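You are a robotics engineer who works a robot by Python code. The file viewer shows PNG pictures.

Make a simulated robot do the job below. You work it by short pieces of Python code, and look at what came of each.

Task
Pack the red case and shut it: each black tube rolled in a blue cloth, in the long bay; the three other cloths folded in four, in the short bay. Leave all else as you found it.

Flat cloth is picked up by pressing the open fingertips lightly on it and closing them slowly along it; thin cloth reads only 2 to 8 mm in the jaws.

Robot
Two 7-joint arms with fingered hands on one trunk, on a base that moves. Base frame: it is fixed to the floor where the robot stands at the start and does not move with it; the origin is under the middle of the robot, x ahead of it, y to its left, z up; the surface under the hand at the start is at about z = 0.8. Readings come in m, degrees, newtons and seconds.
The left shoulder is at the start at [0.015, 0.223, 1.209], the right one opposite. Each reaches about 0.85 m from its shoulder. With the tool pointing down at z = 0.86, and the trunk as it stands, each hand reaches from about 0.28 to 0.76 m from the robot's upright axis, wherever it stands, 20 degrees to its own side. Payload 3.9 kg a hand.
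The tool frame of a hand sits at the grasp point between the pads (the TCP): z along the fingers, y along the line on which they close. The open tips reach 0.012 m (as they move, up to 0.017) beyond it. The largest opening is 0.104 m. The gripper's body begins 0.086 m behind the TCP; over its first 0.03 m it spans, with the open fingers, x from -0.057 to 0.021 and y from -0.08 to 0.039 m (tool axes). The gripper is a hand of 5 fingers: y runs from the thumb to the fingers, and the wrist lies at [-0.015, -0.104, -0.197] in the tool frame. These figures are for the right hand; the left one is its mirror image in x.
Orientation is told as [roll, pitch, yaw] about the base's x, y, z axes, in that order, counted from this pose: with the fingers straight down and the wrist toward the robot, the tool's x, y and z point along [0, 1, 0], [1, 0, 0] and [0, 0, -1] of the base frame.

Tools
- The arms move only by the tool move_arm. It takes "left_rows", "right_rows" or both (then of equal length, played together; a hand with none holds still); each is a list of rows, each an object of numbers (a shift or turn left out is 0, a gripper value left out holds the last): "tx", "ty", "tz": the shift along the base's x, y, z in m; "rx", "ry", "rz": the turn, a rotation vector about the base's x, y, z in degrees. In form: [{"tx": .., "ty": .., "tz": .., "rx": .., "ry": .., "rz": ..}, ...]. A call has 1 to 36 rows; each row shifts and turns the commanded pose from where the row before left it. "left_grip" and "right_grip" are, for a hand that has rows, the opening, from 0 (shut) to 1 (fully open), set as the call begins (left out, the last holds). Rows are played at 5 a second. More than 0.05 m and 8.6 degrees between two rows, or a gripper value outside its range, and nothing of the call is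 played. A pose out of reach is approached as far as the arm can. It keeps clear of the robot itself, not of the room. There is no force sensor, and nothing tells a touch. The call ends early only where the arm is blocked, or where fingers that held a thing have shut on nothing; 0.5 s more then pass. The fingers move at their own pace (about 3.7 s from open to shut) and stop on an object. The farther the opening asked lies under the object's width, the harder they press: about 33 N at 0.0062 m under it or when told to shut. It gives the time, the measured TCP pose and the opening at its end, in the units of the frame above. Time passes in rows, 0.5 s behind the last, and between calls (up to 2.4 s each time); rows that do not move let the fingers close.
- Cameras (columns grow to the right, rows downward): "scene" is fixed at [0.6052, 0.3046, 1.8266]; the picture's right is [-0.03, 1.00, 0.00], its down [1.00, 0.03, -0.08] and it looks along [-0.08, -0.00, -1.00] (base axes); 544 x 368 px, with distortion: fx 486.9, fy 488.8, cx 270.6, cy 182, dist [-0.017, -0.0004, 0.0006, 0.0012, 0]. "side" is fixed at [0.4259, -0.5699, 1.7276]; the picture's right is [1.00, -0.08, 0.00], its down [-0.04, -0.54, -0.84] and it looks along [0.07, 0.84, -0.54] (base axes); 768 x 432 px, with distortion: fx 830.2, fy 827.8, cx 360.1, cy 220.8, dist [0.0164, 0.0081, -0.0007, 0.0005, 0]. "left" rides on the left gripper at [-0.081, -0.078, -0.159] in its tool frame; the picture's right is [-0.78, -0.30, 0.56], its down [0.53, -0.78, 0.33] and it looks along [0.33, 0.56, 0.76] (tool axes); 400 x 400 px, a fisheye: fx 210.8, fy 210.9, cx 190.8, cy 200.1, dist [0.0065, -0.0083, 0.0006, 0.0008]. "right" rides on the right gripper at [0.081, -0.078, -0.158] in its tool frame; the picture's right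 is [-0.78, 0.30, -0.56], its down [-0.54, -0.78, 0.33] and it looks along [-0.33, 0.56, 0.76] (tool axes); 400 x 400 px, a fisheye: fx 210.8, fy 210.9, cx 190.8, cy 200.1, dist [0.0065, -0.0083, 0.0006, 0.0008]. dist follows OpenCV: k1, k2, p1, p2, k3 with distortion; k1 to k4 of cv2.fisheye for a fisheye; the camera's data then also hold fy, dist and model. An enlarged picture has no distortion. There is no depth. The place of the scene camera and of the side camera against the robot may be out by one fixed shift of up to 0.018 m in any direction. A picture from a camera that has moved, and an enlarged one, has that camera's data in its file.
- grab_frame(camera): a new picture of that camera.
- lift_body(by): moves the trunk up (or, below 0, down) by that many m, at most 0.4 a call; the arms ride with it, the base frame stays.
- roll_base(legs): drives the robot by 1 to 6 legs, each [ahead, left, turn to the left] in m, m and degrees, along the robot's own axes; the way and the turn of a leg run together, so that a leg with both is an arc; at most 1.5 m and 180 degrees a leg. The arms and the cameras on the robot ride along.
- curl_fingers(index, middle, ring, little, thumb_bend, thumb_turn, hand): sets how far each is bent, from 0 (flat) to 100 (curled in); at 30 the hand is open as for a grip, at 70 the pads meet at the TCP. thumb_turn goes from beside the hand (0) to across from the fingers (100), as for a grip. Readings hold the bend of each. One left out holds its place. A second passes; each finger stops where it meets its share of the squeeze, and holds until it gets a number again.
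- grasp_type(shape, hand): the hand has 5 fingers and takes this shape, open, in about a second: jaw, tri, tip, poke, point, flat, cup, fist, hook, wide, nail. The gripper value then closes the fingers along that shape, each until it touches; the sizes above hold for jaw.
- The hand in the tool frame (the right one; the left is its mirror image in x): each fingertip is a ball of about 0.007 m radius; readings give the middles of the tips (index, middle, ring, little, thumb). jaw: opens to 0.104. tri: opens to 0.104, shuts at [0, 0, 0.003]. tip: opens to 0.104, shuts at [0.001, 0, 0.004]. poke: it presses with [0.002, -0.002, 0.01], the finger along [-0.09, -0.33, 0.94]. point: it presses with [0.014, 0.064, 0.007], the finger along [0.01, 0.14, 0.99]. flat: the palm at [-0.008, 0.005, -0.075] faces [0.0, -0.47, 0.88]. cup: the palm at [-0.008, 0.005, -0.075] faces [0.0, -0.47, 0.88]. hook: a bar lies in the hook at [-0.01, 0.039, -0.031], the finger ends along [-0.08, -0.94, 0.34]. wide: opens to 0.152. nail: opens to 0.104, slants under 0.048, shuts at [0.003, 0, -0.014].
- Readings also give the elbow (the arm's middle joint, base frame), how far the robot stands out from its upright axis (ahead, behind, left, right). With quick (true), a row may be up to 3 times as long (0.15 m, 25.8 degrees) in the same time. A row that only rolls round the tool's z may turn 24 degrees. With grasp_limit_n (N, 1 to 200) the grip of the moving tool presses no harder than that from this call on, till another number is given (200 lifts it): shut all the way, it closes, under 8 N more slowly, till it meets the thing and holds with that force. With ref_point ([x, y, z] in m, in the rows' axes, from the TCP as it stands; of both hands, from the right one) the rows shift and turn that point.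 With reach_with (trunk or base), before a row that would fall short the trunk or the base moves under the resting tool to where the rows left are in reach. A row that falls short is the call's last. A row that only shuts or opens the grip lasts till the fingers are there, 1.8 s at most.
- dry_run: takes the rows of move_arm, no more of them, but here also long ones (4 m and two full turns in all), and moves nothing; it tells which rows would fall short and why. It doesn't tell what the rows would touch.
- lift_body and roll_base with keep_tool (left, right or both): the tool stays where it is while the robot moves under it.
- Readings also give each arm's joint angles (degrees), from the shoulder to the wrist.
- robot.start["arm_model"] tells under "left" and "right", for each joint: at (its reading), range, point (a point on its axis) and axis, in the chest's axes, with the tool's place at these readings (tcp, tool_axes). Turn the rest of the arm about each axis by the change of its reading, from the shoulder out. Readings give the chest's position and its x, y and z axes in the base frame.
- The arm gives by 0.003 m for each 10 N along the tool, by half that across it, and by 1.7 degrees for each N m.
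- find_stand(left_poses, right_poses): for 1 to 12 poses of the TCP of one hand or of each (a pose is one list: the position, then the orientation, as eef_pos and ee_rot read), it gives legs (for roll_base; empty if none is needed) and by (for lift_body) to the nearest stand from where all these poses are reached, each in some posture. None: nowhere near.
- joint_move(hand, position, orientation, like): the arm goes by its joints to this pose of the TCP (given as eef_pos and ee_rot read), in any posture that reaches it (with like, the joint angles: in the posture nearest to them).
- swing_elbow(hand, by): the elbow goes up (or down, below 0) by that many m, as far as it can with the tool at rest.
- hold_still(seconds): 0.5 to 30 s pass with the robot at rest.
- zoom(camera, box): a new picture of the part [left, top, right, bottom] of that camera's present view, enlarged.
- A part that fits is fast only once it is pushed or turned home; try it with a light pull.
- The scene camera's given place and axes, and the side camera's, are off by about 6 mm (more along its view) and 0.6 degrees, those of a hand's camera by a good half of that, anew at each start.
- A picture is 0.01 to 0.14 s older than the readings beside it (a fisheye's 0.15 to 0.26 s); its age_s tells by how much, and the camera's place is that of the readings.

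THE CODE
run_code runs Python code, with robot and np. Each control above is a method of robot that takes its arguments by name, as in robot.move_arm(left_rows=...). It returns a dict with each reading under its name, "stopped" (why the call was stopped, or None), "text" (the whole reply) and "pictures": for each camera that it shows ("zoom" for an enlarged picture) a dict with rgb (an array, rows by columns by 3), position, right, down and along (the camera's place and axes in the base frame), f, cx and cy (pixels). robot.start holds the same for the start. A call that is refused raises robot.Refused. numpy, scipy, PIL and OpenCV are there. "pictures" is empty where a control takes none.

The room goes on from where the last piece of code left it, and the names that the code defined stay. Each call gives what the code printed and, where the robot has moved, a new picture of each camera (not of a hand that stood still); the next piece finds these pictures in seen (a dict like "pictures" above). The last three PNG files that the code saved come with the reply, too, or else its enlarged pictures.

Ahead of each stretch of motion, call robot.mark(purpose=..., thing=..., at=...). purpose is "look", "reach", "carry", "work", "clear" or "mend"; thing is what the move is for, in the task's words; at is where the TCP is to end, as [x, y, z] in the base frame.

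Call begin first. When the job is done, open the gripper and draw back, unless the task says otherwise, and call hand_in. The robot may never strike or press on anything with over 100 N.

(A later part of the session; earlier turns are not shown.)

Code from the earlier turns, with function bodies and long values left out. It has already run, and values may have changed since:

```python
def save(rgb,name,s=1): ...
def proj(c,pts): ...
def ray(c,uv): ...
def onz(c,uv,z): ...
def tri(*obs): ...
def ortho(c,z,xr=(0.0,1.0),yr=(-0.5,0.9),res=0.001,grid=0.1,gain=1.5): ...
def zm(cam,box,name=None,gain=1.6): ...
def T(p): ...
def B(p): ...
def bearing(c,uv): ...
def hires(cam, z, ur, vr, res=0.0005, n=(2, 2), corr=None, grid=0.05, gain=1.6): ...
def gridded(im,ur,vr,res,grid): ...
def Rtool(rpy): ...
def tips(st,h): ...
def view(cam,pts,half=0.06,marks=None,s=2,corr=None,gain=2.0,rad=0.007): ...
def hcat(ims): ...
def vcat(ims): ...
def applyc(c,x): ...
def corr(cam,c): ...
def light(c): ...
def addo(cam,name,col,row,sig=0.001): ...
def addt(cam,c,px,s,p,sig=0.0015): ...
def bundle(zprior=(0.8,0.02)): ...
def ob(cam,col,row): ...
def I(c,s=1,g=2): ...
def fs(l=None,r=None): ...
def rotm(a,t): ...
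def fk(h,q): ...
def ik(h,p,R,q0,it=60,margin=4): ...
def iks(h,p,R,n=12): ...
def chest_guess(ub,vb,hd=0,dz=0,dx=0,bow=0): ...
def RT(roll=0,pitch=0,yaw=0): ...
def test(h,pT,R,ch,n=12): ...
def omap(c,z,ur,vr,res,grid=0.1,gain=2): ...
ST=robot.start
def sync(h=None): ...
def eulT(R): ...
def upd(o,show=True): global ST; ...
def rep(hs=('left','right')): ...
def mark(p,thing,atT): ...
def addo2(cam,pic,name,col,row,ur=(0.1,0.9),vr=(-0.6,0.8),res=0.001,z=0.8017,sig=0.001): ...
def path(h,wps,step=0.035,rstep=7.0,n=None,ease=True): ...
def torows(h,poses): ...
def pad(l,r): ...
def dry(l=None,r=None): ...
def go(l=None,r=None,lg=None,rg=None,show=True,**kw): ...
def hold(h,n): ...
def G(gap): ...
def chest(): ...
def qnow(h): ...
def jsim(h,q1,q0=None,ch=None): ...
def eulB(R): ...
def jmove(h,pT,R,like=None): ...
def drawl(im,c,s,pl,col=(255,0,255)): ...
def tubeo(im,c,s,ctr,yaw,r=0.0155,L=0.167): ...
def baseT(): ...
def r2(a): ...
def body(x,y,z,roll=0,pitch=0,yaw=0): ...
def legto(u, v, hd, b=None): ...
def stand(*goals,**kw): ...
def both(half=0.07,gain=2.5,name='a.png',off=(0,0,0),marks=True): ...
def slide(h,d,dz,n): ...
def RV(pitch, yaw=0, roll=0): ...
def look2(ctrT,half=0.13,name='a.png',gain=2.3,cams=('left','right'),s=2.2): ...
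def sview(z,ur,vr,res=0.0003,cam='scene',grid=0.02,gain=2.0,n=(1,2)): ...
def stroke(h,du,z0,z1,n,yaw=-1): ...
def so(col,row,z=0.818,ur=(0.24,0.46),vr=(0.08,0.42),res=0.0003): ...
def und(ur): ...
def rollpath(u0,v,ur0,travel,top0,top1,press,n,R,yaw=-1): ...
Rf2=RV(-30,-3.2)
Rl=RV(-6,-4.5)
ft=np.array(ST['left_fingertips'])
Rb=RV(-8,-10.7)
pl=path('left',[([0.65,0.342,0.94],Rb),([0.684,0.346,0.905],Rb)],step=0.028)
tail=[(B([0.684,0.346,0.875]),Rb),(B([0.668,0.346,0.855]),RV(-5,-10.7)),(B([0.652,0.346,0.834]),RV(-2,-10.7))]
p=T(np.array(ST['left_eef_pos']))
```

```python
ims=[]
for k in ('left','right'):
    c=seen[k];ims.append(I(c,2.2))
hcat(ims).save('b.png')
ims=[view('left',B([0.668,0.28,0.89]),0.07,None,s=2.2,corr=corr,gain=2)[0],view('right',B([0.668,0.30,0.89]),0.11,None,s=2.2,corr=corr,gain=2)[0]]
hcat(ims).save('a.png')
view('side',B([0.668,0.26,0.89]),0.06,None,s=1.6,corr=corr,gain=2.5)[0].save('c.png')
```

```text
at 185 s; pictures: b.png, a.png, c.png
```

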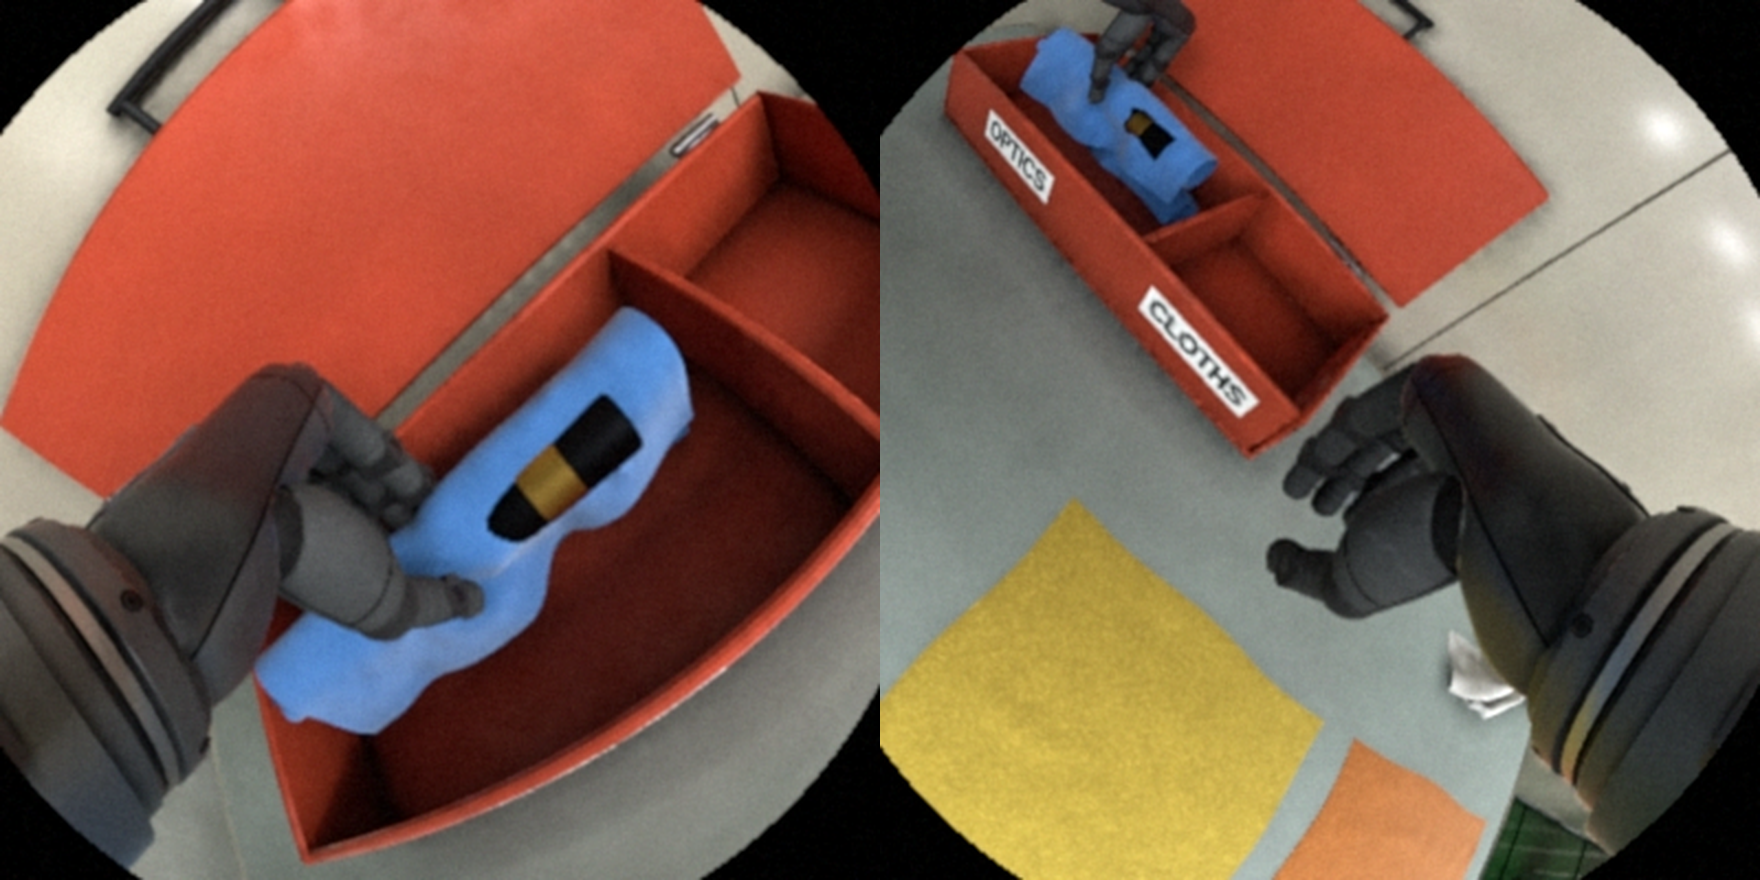

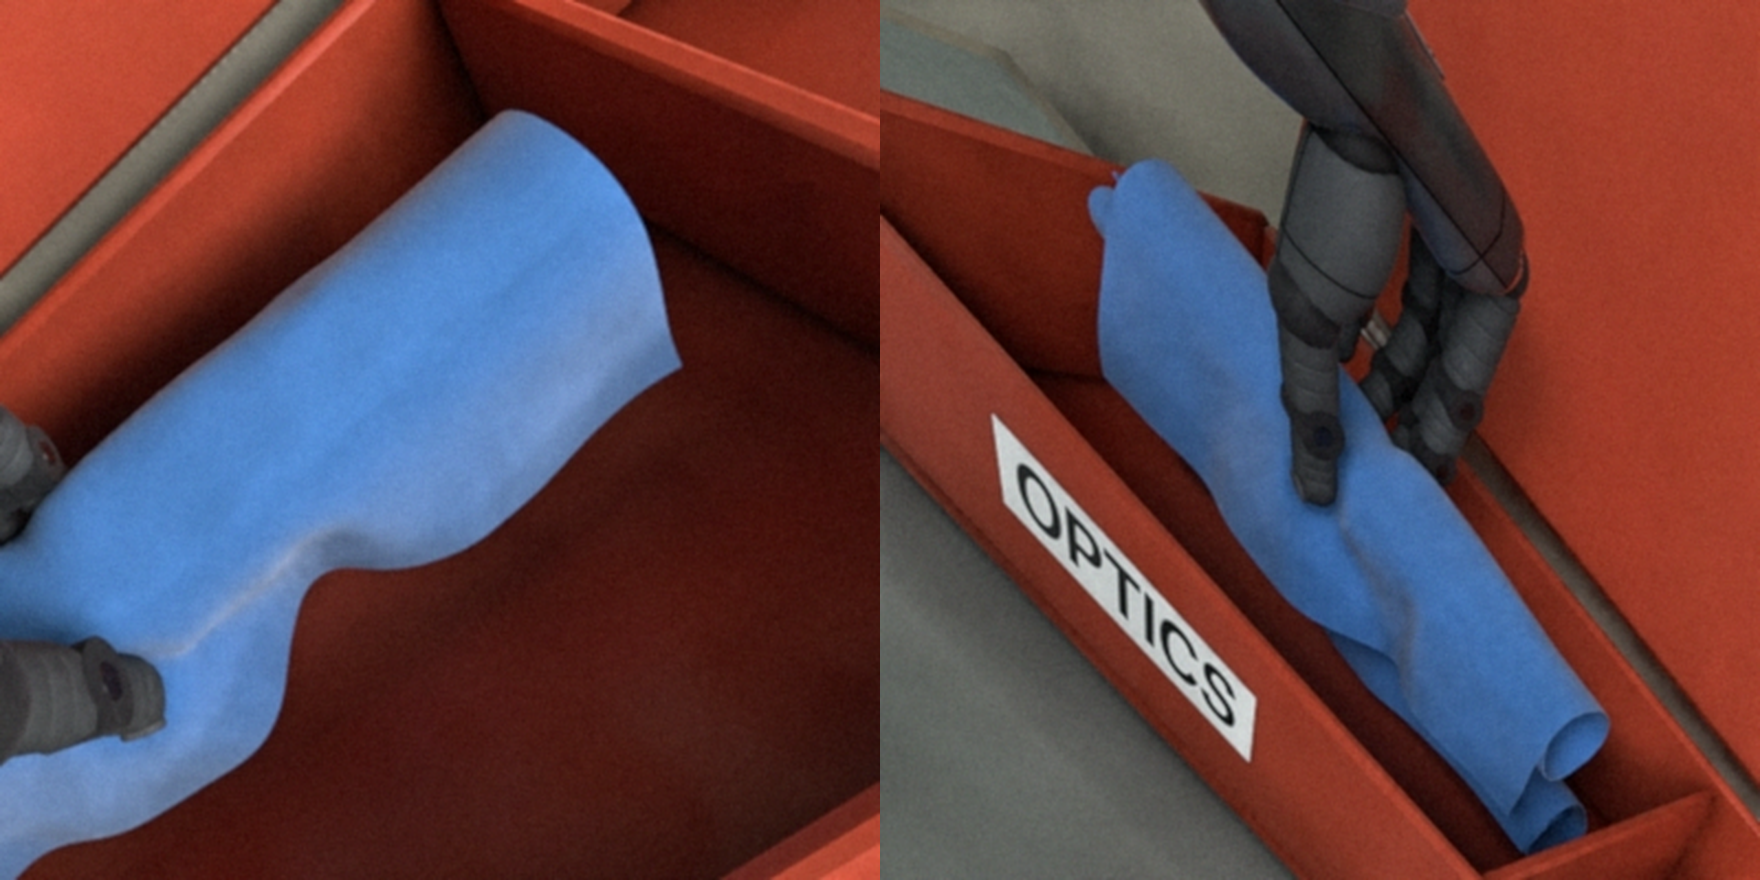

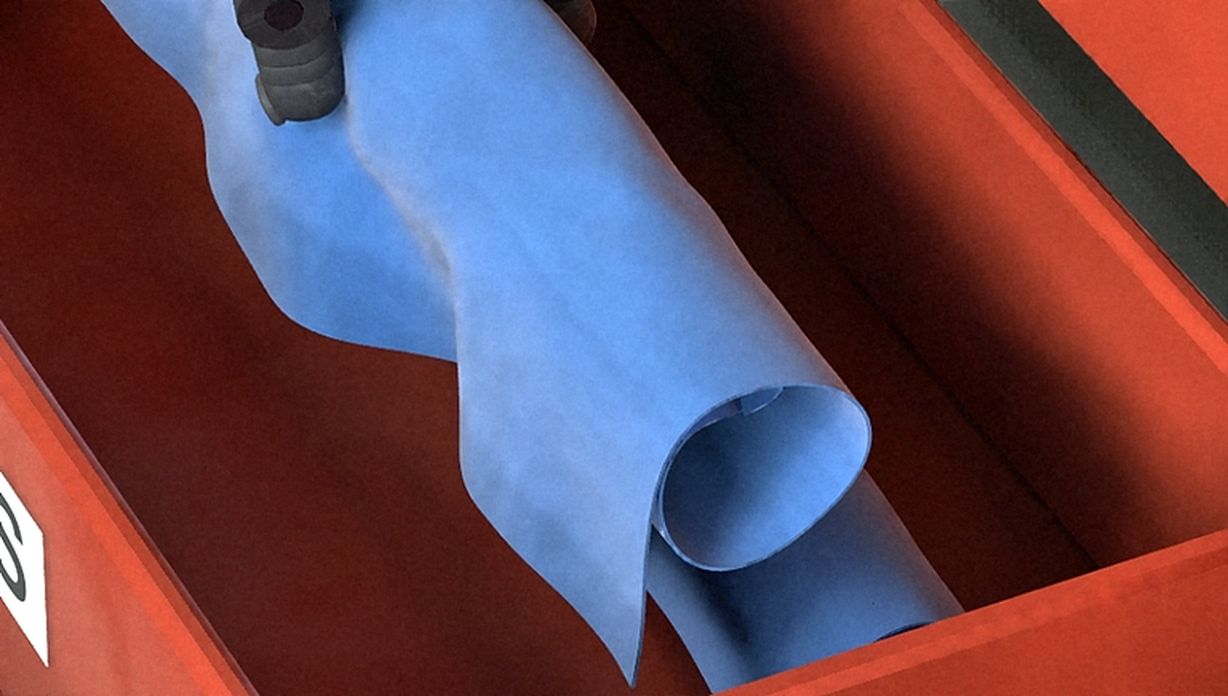

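```python
pl=path('left',[([0.686,0.346,0.874],RV(-8,-9)),([0.672,0.346,0.856],RV(-5,-9)),([0.657,0.346,0.841],RV(-3,-9)),([0.650,0.346,0.833],RV(-2,-9))],n=8)
if dry(pl):
    go(pl)
    mark('clear','black tube rolled in a blue cloth',[0.55,0.30,0.97])
    go(hold('left',1),lg=G(0.053));print(T(tips(ST,'left')))
    pl=path('left',[([0.650,0.346,0.875],RV(-2,-9)),([0.64,0.345,0.925],RV(-2,-9)),([0.47,0.33,0.97],RV(0,-10))],step=0.03)
    if dry(pl): go(pl)
look2([0.67,0.35,0.83],half=0.15,cams=('side','left'),s=2.2);sview(0.83,(0.55,0.80),(0.15,0.55),res=0.00035).save('c.png')
```

```text
DRY 8 rows: every row is in reach
   left errT [0.0009 0.0001 0.0031] ang 0.4
t 186.7 stopped None | baseT [-0.0416  0.2177] -0.2 chest z 1.2101
  left T [0.6509 0.3461 0.8361] [ 0.4 -2.4 -9.1] gap 0.0 q [72.2, 14.6, -86.5, 43.4, 57.5, -40.3, 32.2] elbowT [0.28 0.51 1.11]
   left errT [ 0.0001  0.     -0.0001] ang 0.3
t 188.1 stopped None | baseT [-0.0416  0.2177] -0.2 chest z 1.21
  left T [0.6501 0.346  0.8329] [ 0.4 -2.2 -9.1] gap 0.053 q [72.0, 14.4, -86.5, 43.0, 57.6, -40.2, 31.9] elbowT [0.28 0.51 1.11]
[[0.6825 0.3347 0.8302]
 [0.6851 0.352  0.831 ]
 [0.6882 0.3667 0.835 ]
 [0.6921 0.3827 0.8472]
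 [0.6155 0.3516 0.828 ]]
DRY 11 rows: every row is in reach
   left errT [0.0001 0.0007 0.0001] ang 0.5
t 190.8 stopped None | baseT [-0.0416  0.2177] -0.2 chest z 1.209
  left T [0.4701 0.3307 0.9701] [ 0.2 -0.3 -9.7] gap 0.053 q [83.3, 39.4, -87.7, 107.3, 50.4, -70.8, 64.0] elbowT [0.24 0.64 1.17]
at 191 s; pictures: scene, left, side, a.png, c.png
```

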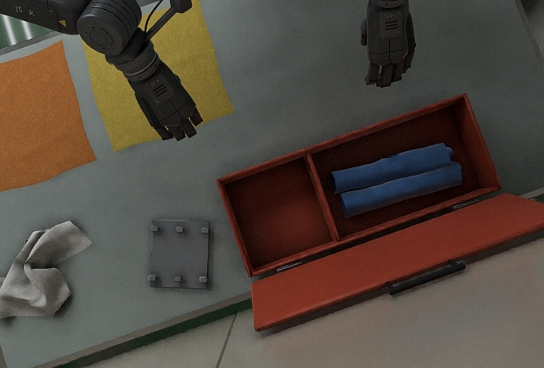

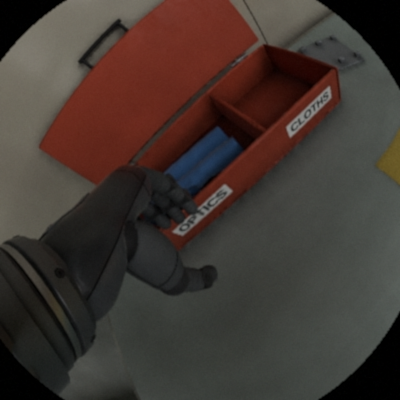

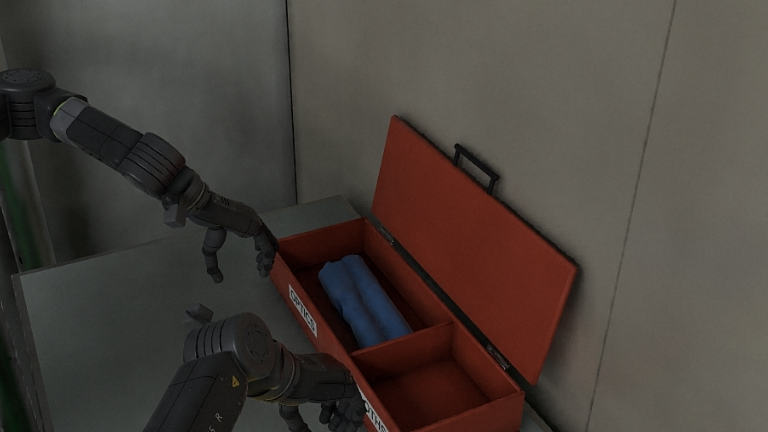

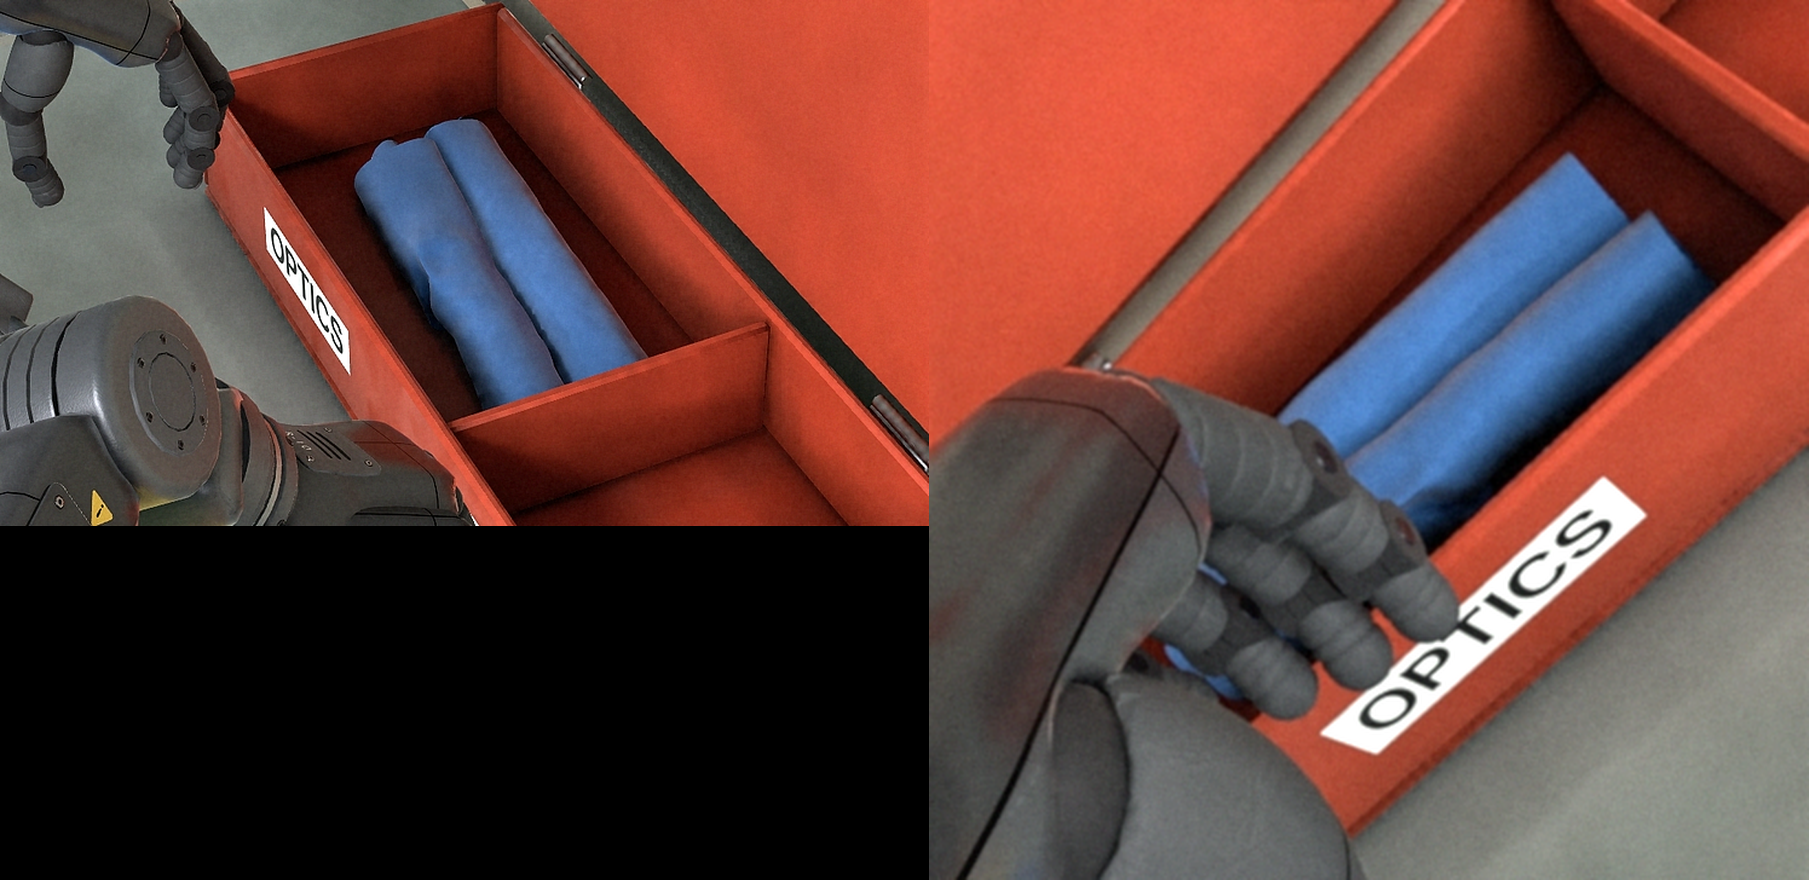

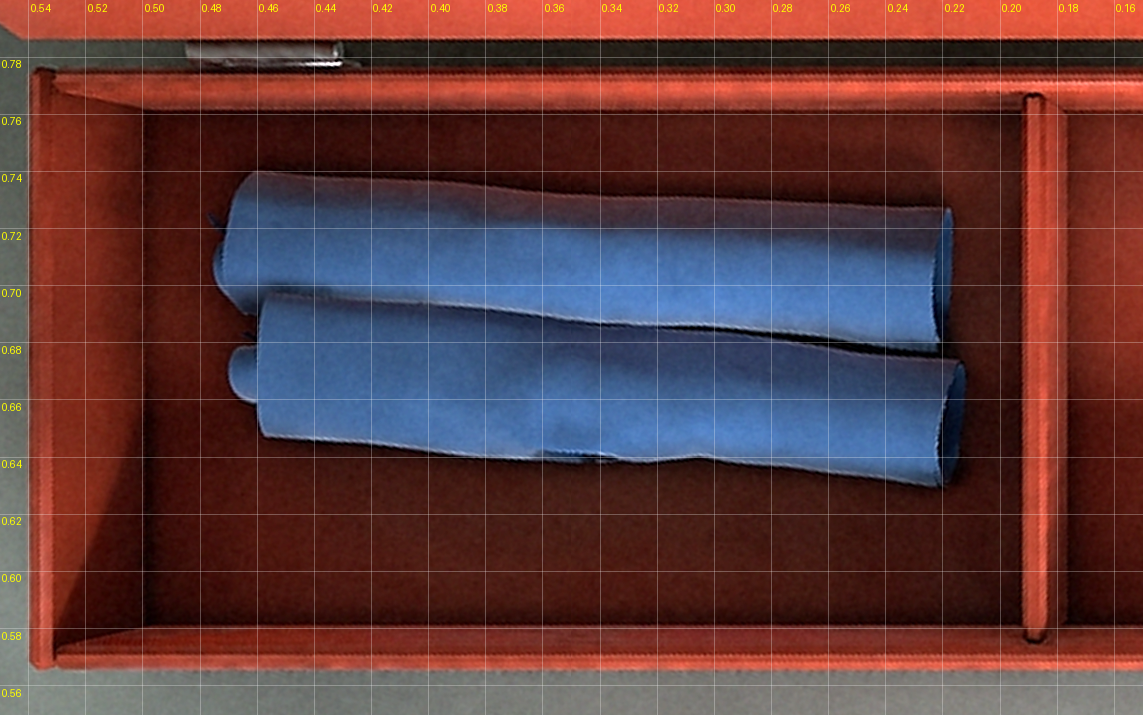

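```python
mark('reach','yellow cloth',[0.303,-0.17,0.811])
stand((-0.22,-0.057,0))
cy=np.array([0.304,-0.057]);RL,RR=RT(0,0,-6),RT(0,0,4)
pL=np.array([0.3062,0.056,0.811]);pR=np.array([0.3022,-0.170,0.811])
pl=path('left',[(pL+[0,0,0.06],RL),(pL+[0,0,0.02],RL)],n=8)
pr=path('right',[(pR+[0,-0.02,0.06],RR),(pR+[0,0,0.02],RR)],n=8)
if dry(pl,pr):
    go(pl,pr,lg=G(0.042),rg=G(0.042))
    hcat([hires(k,0.802,(0.14,0.47),(-0.23,0.11),res=0.0006,n=(2,2),corr=corr,grid=0.02) for k in ('scene','left','right')]).save('c.png')
```

```text
t 193.5 stopped None | baseT [-0.2262 -0.0609] 0.2 chest z 1.2091
  left T [0.287  0.0504 0.9706] [ 0.2 -0.2 -9.6] gap 0.053 q [83.3, 39.4, -87.7, 107.3, 50.5, -70.9, 63.9] elbowT [0.05 0.36 1.17]
  right T [ 0.271  -0.2888  0.9698] [-1.2 -2.7 15.5] gap 0.0187 q [78.3, 60.3, -82.9, 113.5, 54.6, -59.3, 45.3] elbowT [-0.03 -0.56  1.17]
DRY 8 rows: every row is in reach
   left errT [ 0.0007  0.0012 -0.0008] ang 0.3
   right errT [0.001  0.0008 0.0001] ang 0.1
t 196.1 stopped None | baseT [-0.2262 -0.0609] 0.2 chest z 1.2097
  left T [0.3069 0.0572 0.8302] [ 0.2  0.  -6.2] gap 0.0422 q [69.3, 34.5, -92.5, 94.0, 35.2, -59.3, 69.5] elbowT [0.05 0.33 1.1 ]
  right T [ 0.3032 -0.1692  0.8311] [0.1 0.  3.9] gap 0.0408 q [65.8, 33.6, -87.9, 94.8, 32.7, -63.6, 70.4] elbowT [ 0.05 -0.45  1.09]
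at 196 s; pictures: scene, right, left, side, c.png
```

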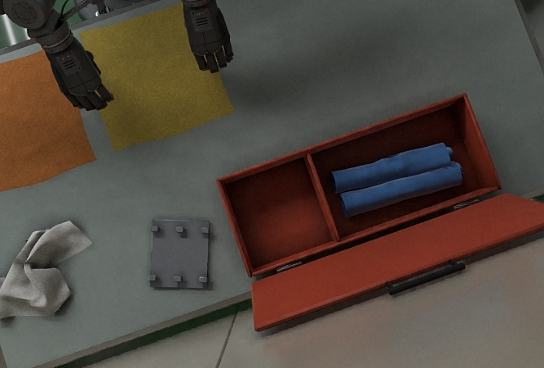

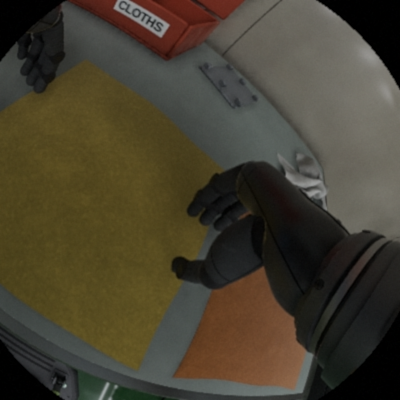

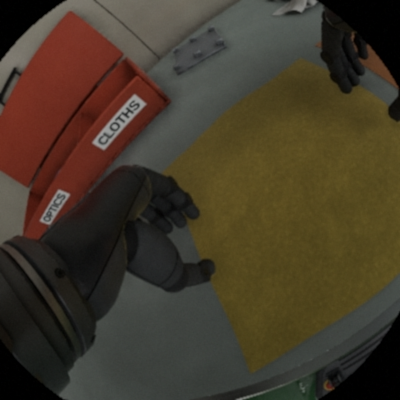

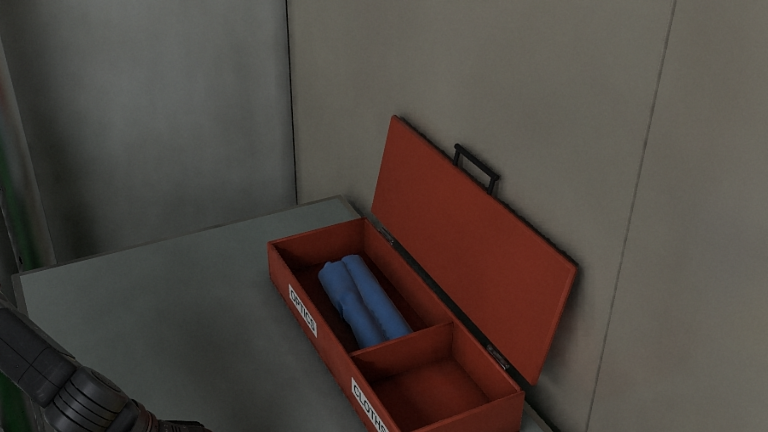

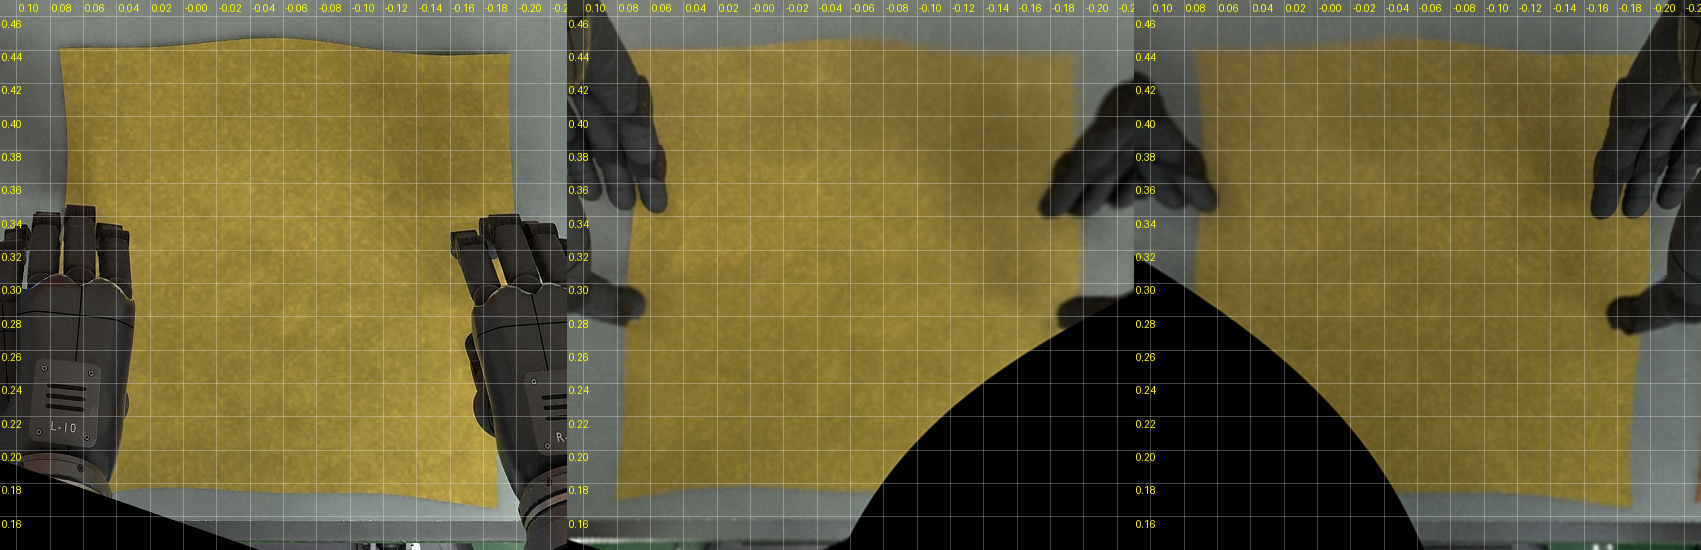

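```python
pL=np.array([0.307,0.053,0.8108]);pR=np.array([0.3028,-0.176,0.8108])
go([(B(pL+[0,0,0.008]),RL),(B(pL+[0,0,0.002]),RL),(B(pL),RL)],[(B(pR+[0,0,0.008]),RR),(B(pR+[0,0,0.002]),RR),(B(pR),RR)])
mark('work','yellow cloth',[0.375,-0.176,0.945])
go(hold('left',1),hold('right',1),lg=0,rg=0,grasp_limit_n=200)
for h in ('left','right'): print(T(tips(ST,h))[[0,1,4]],ST[h+'_bend'])
both(0.12,name='b.png',marks=False)
wp=[(0.005,0.04,-3),(0.03,0.095,-10),(0.07,0.138,-18)]
pl=path('left',[(pL+[du,0.001,dz],RV(p_,-6)) for du,dz,p_ in wp],n=10)
pr=path('right',[(pR+[du,-0.001,dz],RV(p_,4)) for du,dz,p_ in wp],n=10)
if dry(pl,pr):
    go(pl,pr)
    look2([0.37,-0.06,0.88],half=0.17,gain=1.8)
    sview(0.88,(0.25,0.50),(-0.25,0.12),res=0.0004,gain=1.6).save('c.png')
```

```text
left errT [0.0012 0.0003 0.0013] ang 0.3
   right errT [ 0.0012 -0.      0.0017] ang 0.2
t 197.2 stopped None | baseT [-0.2262 -0.0609] 0.2 chest z 1.2098
  left T [0.3082 0.0533 0.8121] [ 0.2 -0.1 -6.2] gap 0.0422 q [67.3, 33.1, -92.7, 91.3, 33.2, -57.6, 70.0] elbowT [0.05 0.33 1.09]
  right T [ 0.304  -0.176   0.8125] [ 0.1 -0.1  3.9] gap 0.0422 q [63.8, 33.7, -88.1, 92.8, 30.9, -61.1, 70.4] elbowT [ 0.04 -0.45  1.08]
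   left errT [0.0016 0.0002 0.0041] ang 0.2
   right errT [0.0008 0.0013 0.0029] ang 0.3
t 200.2 stopped None | baseT [-0.2262 -0.0609] 0.2 chest z 1.2097
  left T [0.3086 0.0532 0.8149] [ 0.  -0.1 -6.2] gap 0.0 q [67.5, 33.1, -92.6, 91.3, 33.6, -57.6, 69.8] elbowT [0.05 0.32 1.1 ]
  right T [ 0.3036 -0.1747  0.8137] [ 0.3 -0.1  4. ] gap 0.0 q [63.9, 33.6, -88.1, 92.8, 31.2, -61.0, 70.3] elbowT [ 0.04 -0.45  1.08]
[[0.3115 0.0451 0.8094]
 [0.3072 0.0652 0.8129]
 [0.2998 0.0533 0.8111]] [69.0, 73.0, 72.0, 72.0, 71.0, 100.0]
[[ 0.3077 -0.1689  0.8091]
 [ 0.3097 -0.1875  0.8083]
 [ 0.2944 -0.1755  0.8092]] [69.0, 70.0, 72.0, 72.0, 70.0, 100.0]
DRY 10 rows: every row is in reach
   left errT [ 0.001   0.0008 -0.0012] ang 0.1
   right errT [0.0011 0.0005 0.    ] ang 0.1
t 203.9 stopped None | baseT [-0.2262 -0.0609] 0.2 chest z 1.209
  left T [0.378  0.0548 0.9476] [  1.9 -17.9  -6.4] gap 0.0 q [76.8, 35.3, -89.0, 96.6, 24.9, -59.9, 72.7] elbowT [0.06 0.34 1.14]
  right T [ 0.3739 -0.1765  0.9488] [ -1.4 -17.9   4.2] gap 0.0 q [72.6, 35.4, -83.5, 98.0, 22.9, -64.0, 71.5] elbowT [ 0.05 -0.46  1.12]
at 205 s; pictures: scene, right, left, side, b.png, a.png, c.png
```

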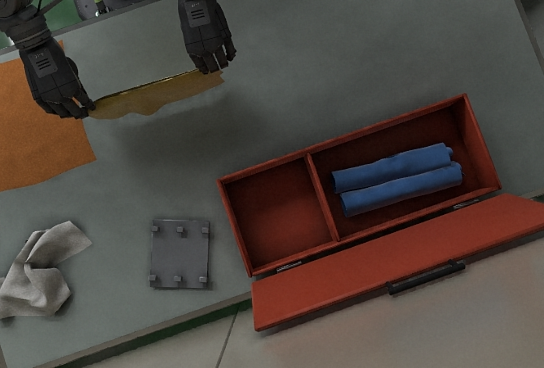

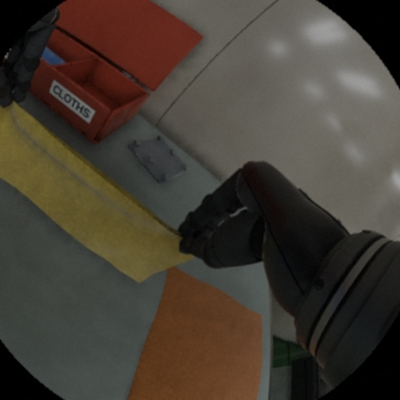

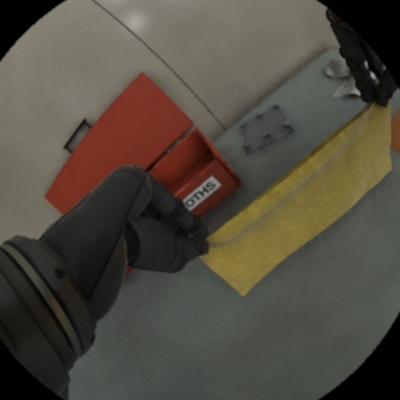

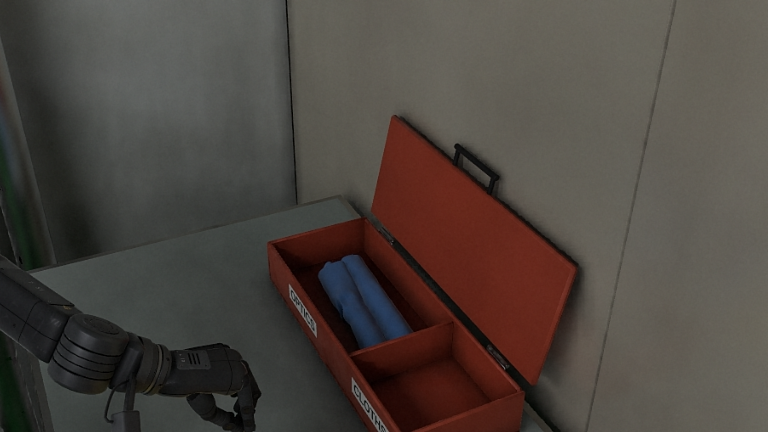

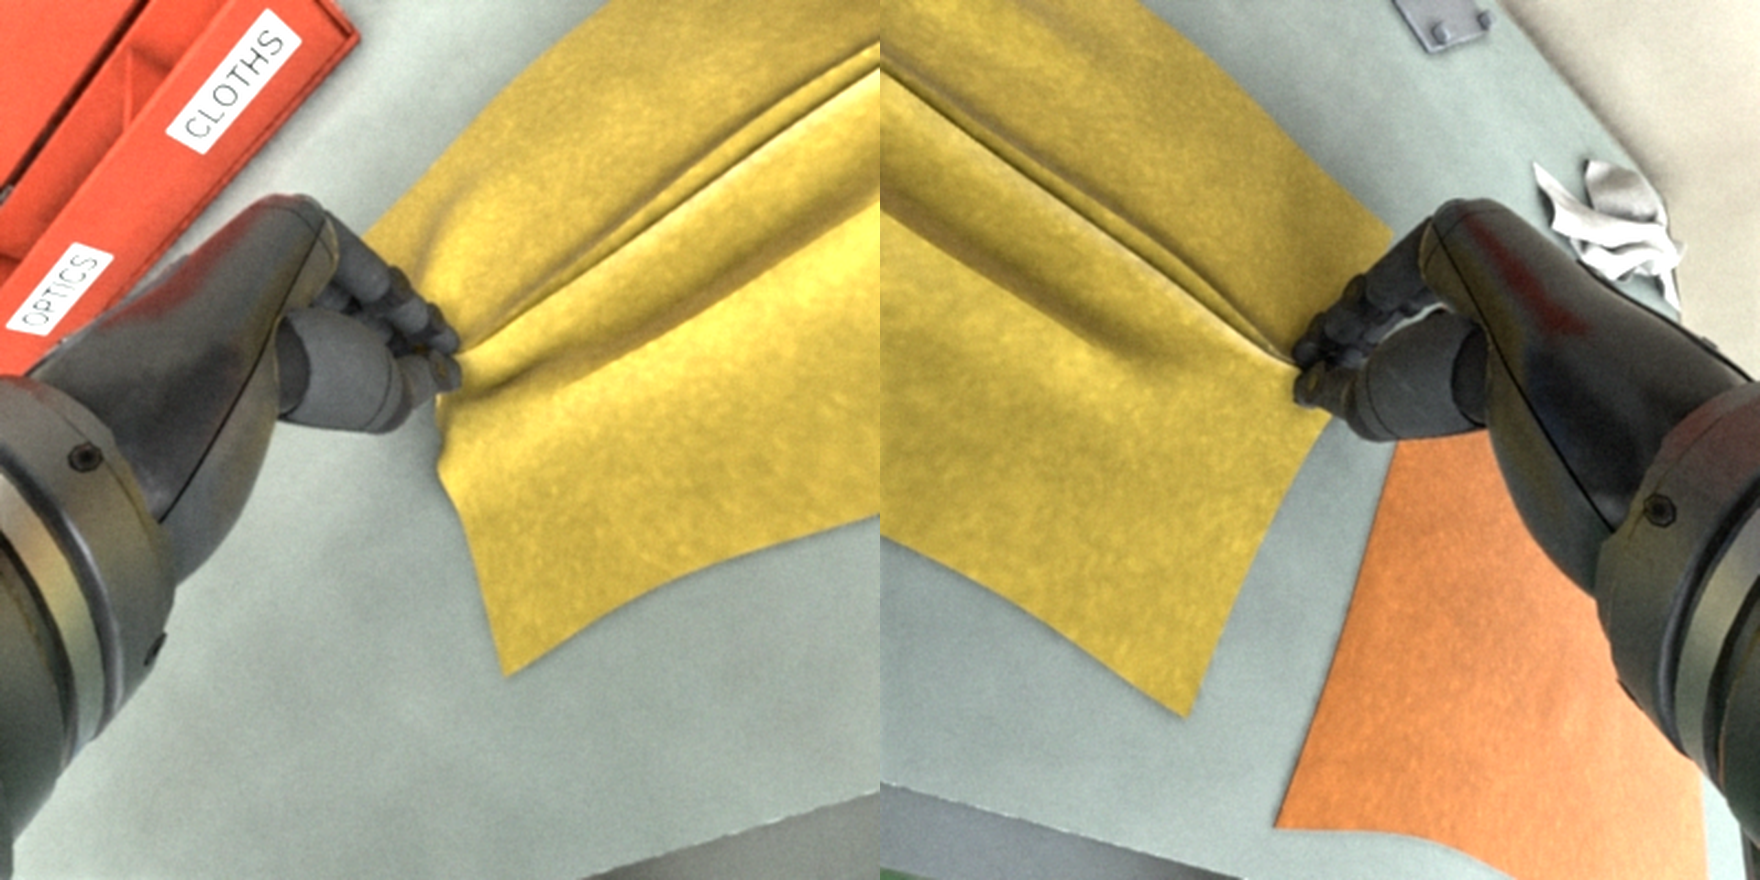

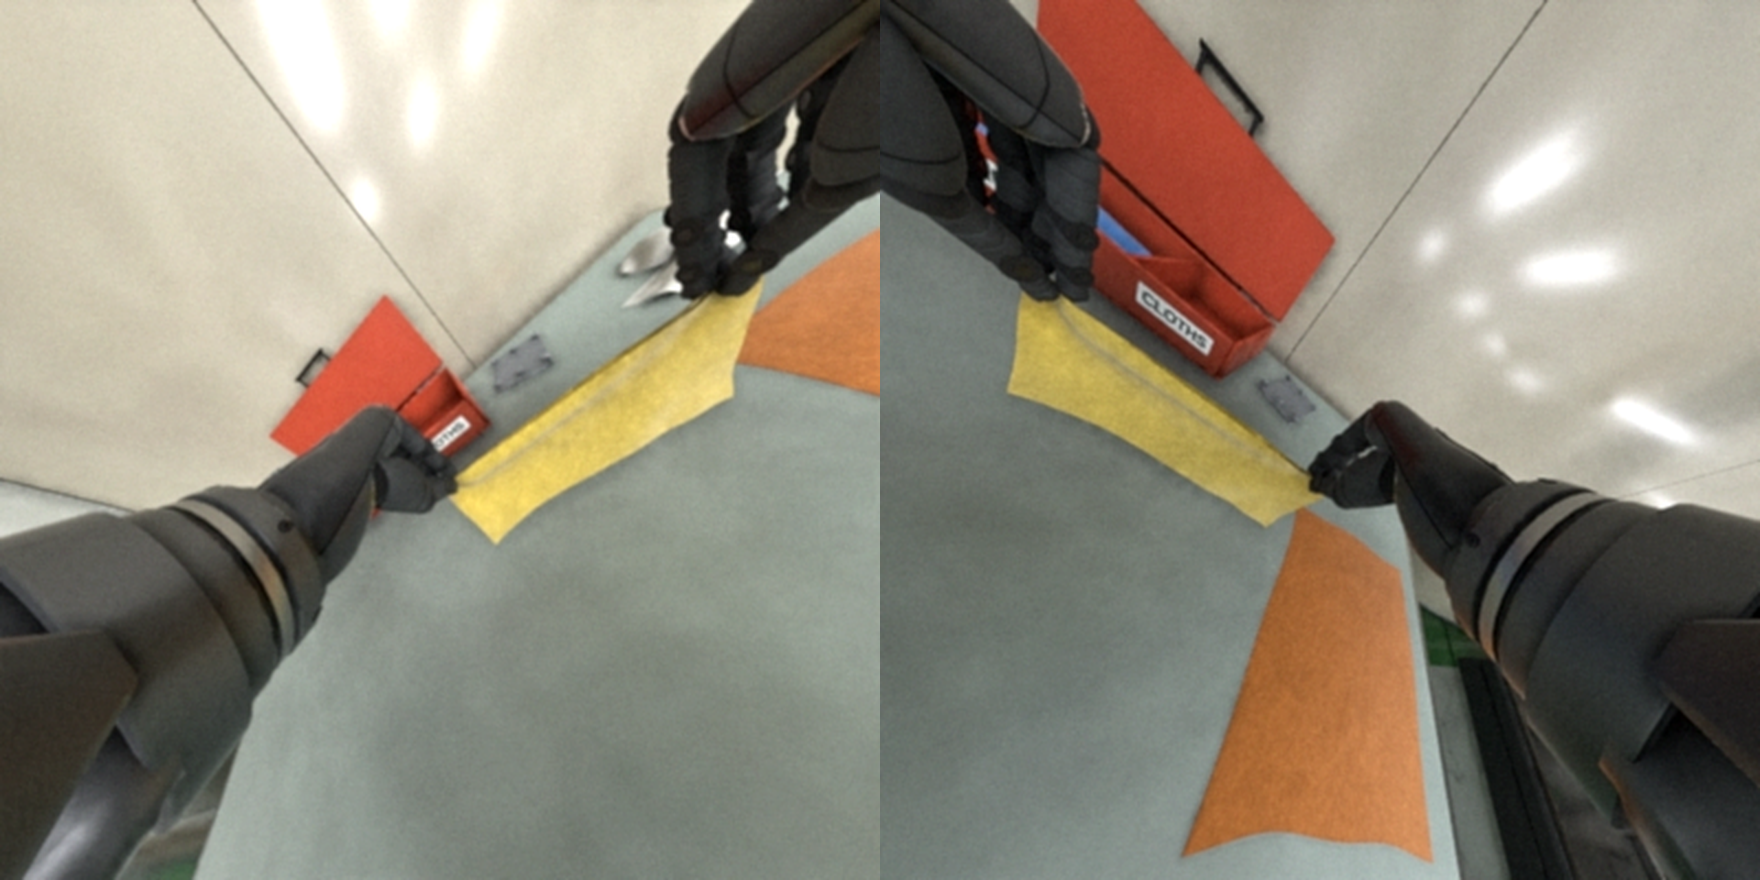

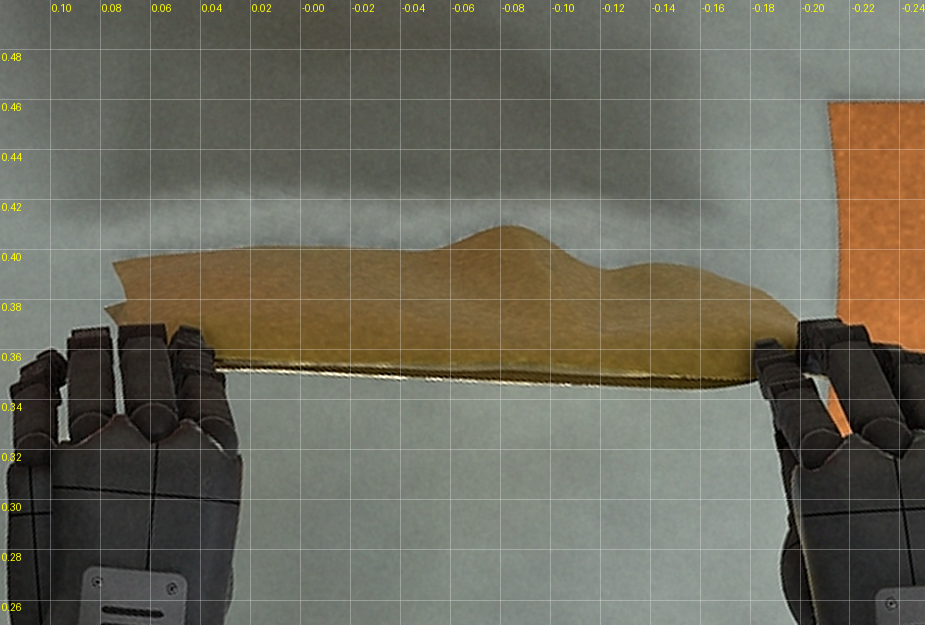

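```python
wp=[(0.360,0.928,-22),(0.325,0.895,-27),(0.275,0.852,-33),(0.232,0.827,-36)]
pl=path('left',[([u+0.002,0.054,z],RV(p_,-6)) for u,z,p_ in wp],n=13)
pr=path('right',[([u-0.002,-0.177,z],RV(p_,4)) for u,z,p_ in wp],n=13)
if dry(pl,pr):
    go(pl,pr)
    mark('clear','yellow cloth',[0.19,-0.19,0.88])
    go(hold('left',1),hold('right',1),lg=G(0.02),rg=G(0.02))
    pl=path('left',[([0.205,0.060,0.838],RV(-36,-6)),([0.19,0.075,0.875],RV(-30,-6)),([0.22,0.16,0.94],RV(-10,-20))],n=8)
    pr=path('right',[([0.201,-0.183,0.838],RV(-36,4)),([0.19,-0.19,0.875],RV(-28,8)),([0.23,-0.17,0.92],RV(-8,35))],n=8)
    if dry(pl,pr): go(pl,pr)
    look2([0.29,-0.06,0.80],half=0.16,gain=1.6)
    hcat([hires(k,0.804,(0.14,0.44),(-0.25,0.13),res=0.0006,n=(2,2),corr=corr,grid=0.02) for k in ('scene','left','right')]).save('c.png')
```

```text
DRY 13 rows: every row is in reach
   left errT [ 0.0002  0.0009 -0.0007] ang 0.1
   right errT [-0.0001  0.      0.0002] ang 0.2
t 208.2 stopped None | baseT [-0.2262 -0.0609] 0.2 chest z 1.2089
  left T [0.2342 0.0549 0.8263] [  4.3 -35.7  -7.5] gap 0.0 q [49.0, 40.4, -98.3, 112.5, -31.8, -73.7, 100.0] elbowT [-0.02  0.36  1.03]
  right T [ 0.2299 -0.177   0.8272] [ -2.8 -35.7   4.8] gap 0.0 q [44.9, 40.7, -93.8, 113.4, -32.8, -74.5, 98.7] elbowT [-0.03 -0.48  1.02]
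   left errT [ 0.0005  0.0013 -0.0008] ang 0.2
   right errT [ 0.0011  0.0011 -0.0002] ang 0.3
t 210.3 stopped None | baseT [-0.2262 -0.0609] 0.2 chest z 1.2089
  left T [0.2345 0.0553 0.8262] [  4.4 -35.6  -7.6] gap 0.0211 q [49.1, 40.5, -98.3, 112.5, -31.7, -73.6, 100.0] elbowT [-0.02  0.36  1.03]
  right T [ 0.2311 -0.1759  0.8268] [ -2.8 -35.6   4.9] gap 0.0228 q [44.9, 40.5, -93.7, 113.2, -32.7, -74.5, 98.6] elbowT [-0.03 -0.48  1.02]
DRY 8 rows: every row is in reach
   left errT [ 0.0003  0.0023 -0.0009] ang 0.1
   right errT [ 0.0008  0.0006 -0.0004] ang 0.1
t 212.6 stopped None | baseT [-0.2262 -0.0609] 0.2 chest z 1.2092
  left T [0.2203 0.1623 0.9391] [  3.5  -9.4 -20.4] gap 0.0211 q [77.1, 67.6, -93.0, 125.9, 36.2, -50.3, 56.0] elbowT [-0.07  0.46  1.17]
  right T [ 0.2308 -0.1694  0.9196] [-4.6 -6.5 35.2] gap 0.0228 q [78.1, 49.2, -95.1, 118.9, 39.5, -51.5, 50.2] elbowT [ 0.01 -0.52  1.16]
at 213 s; pictures: scene, right, left, side, a.png, c.png
```

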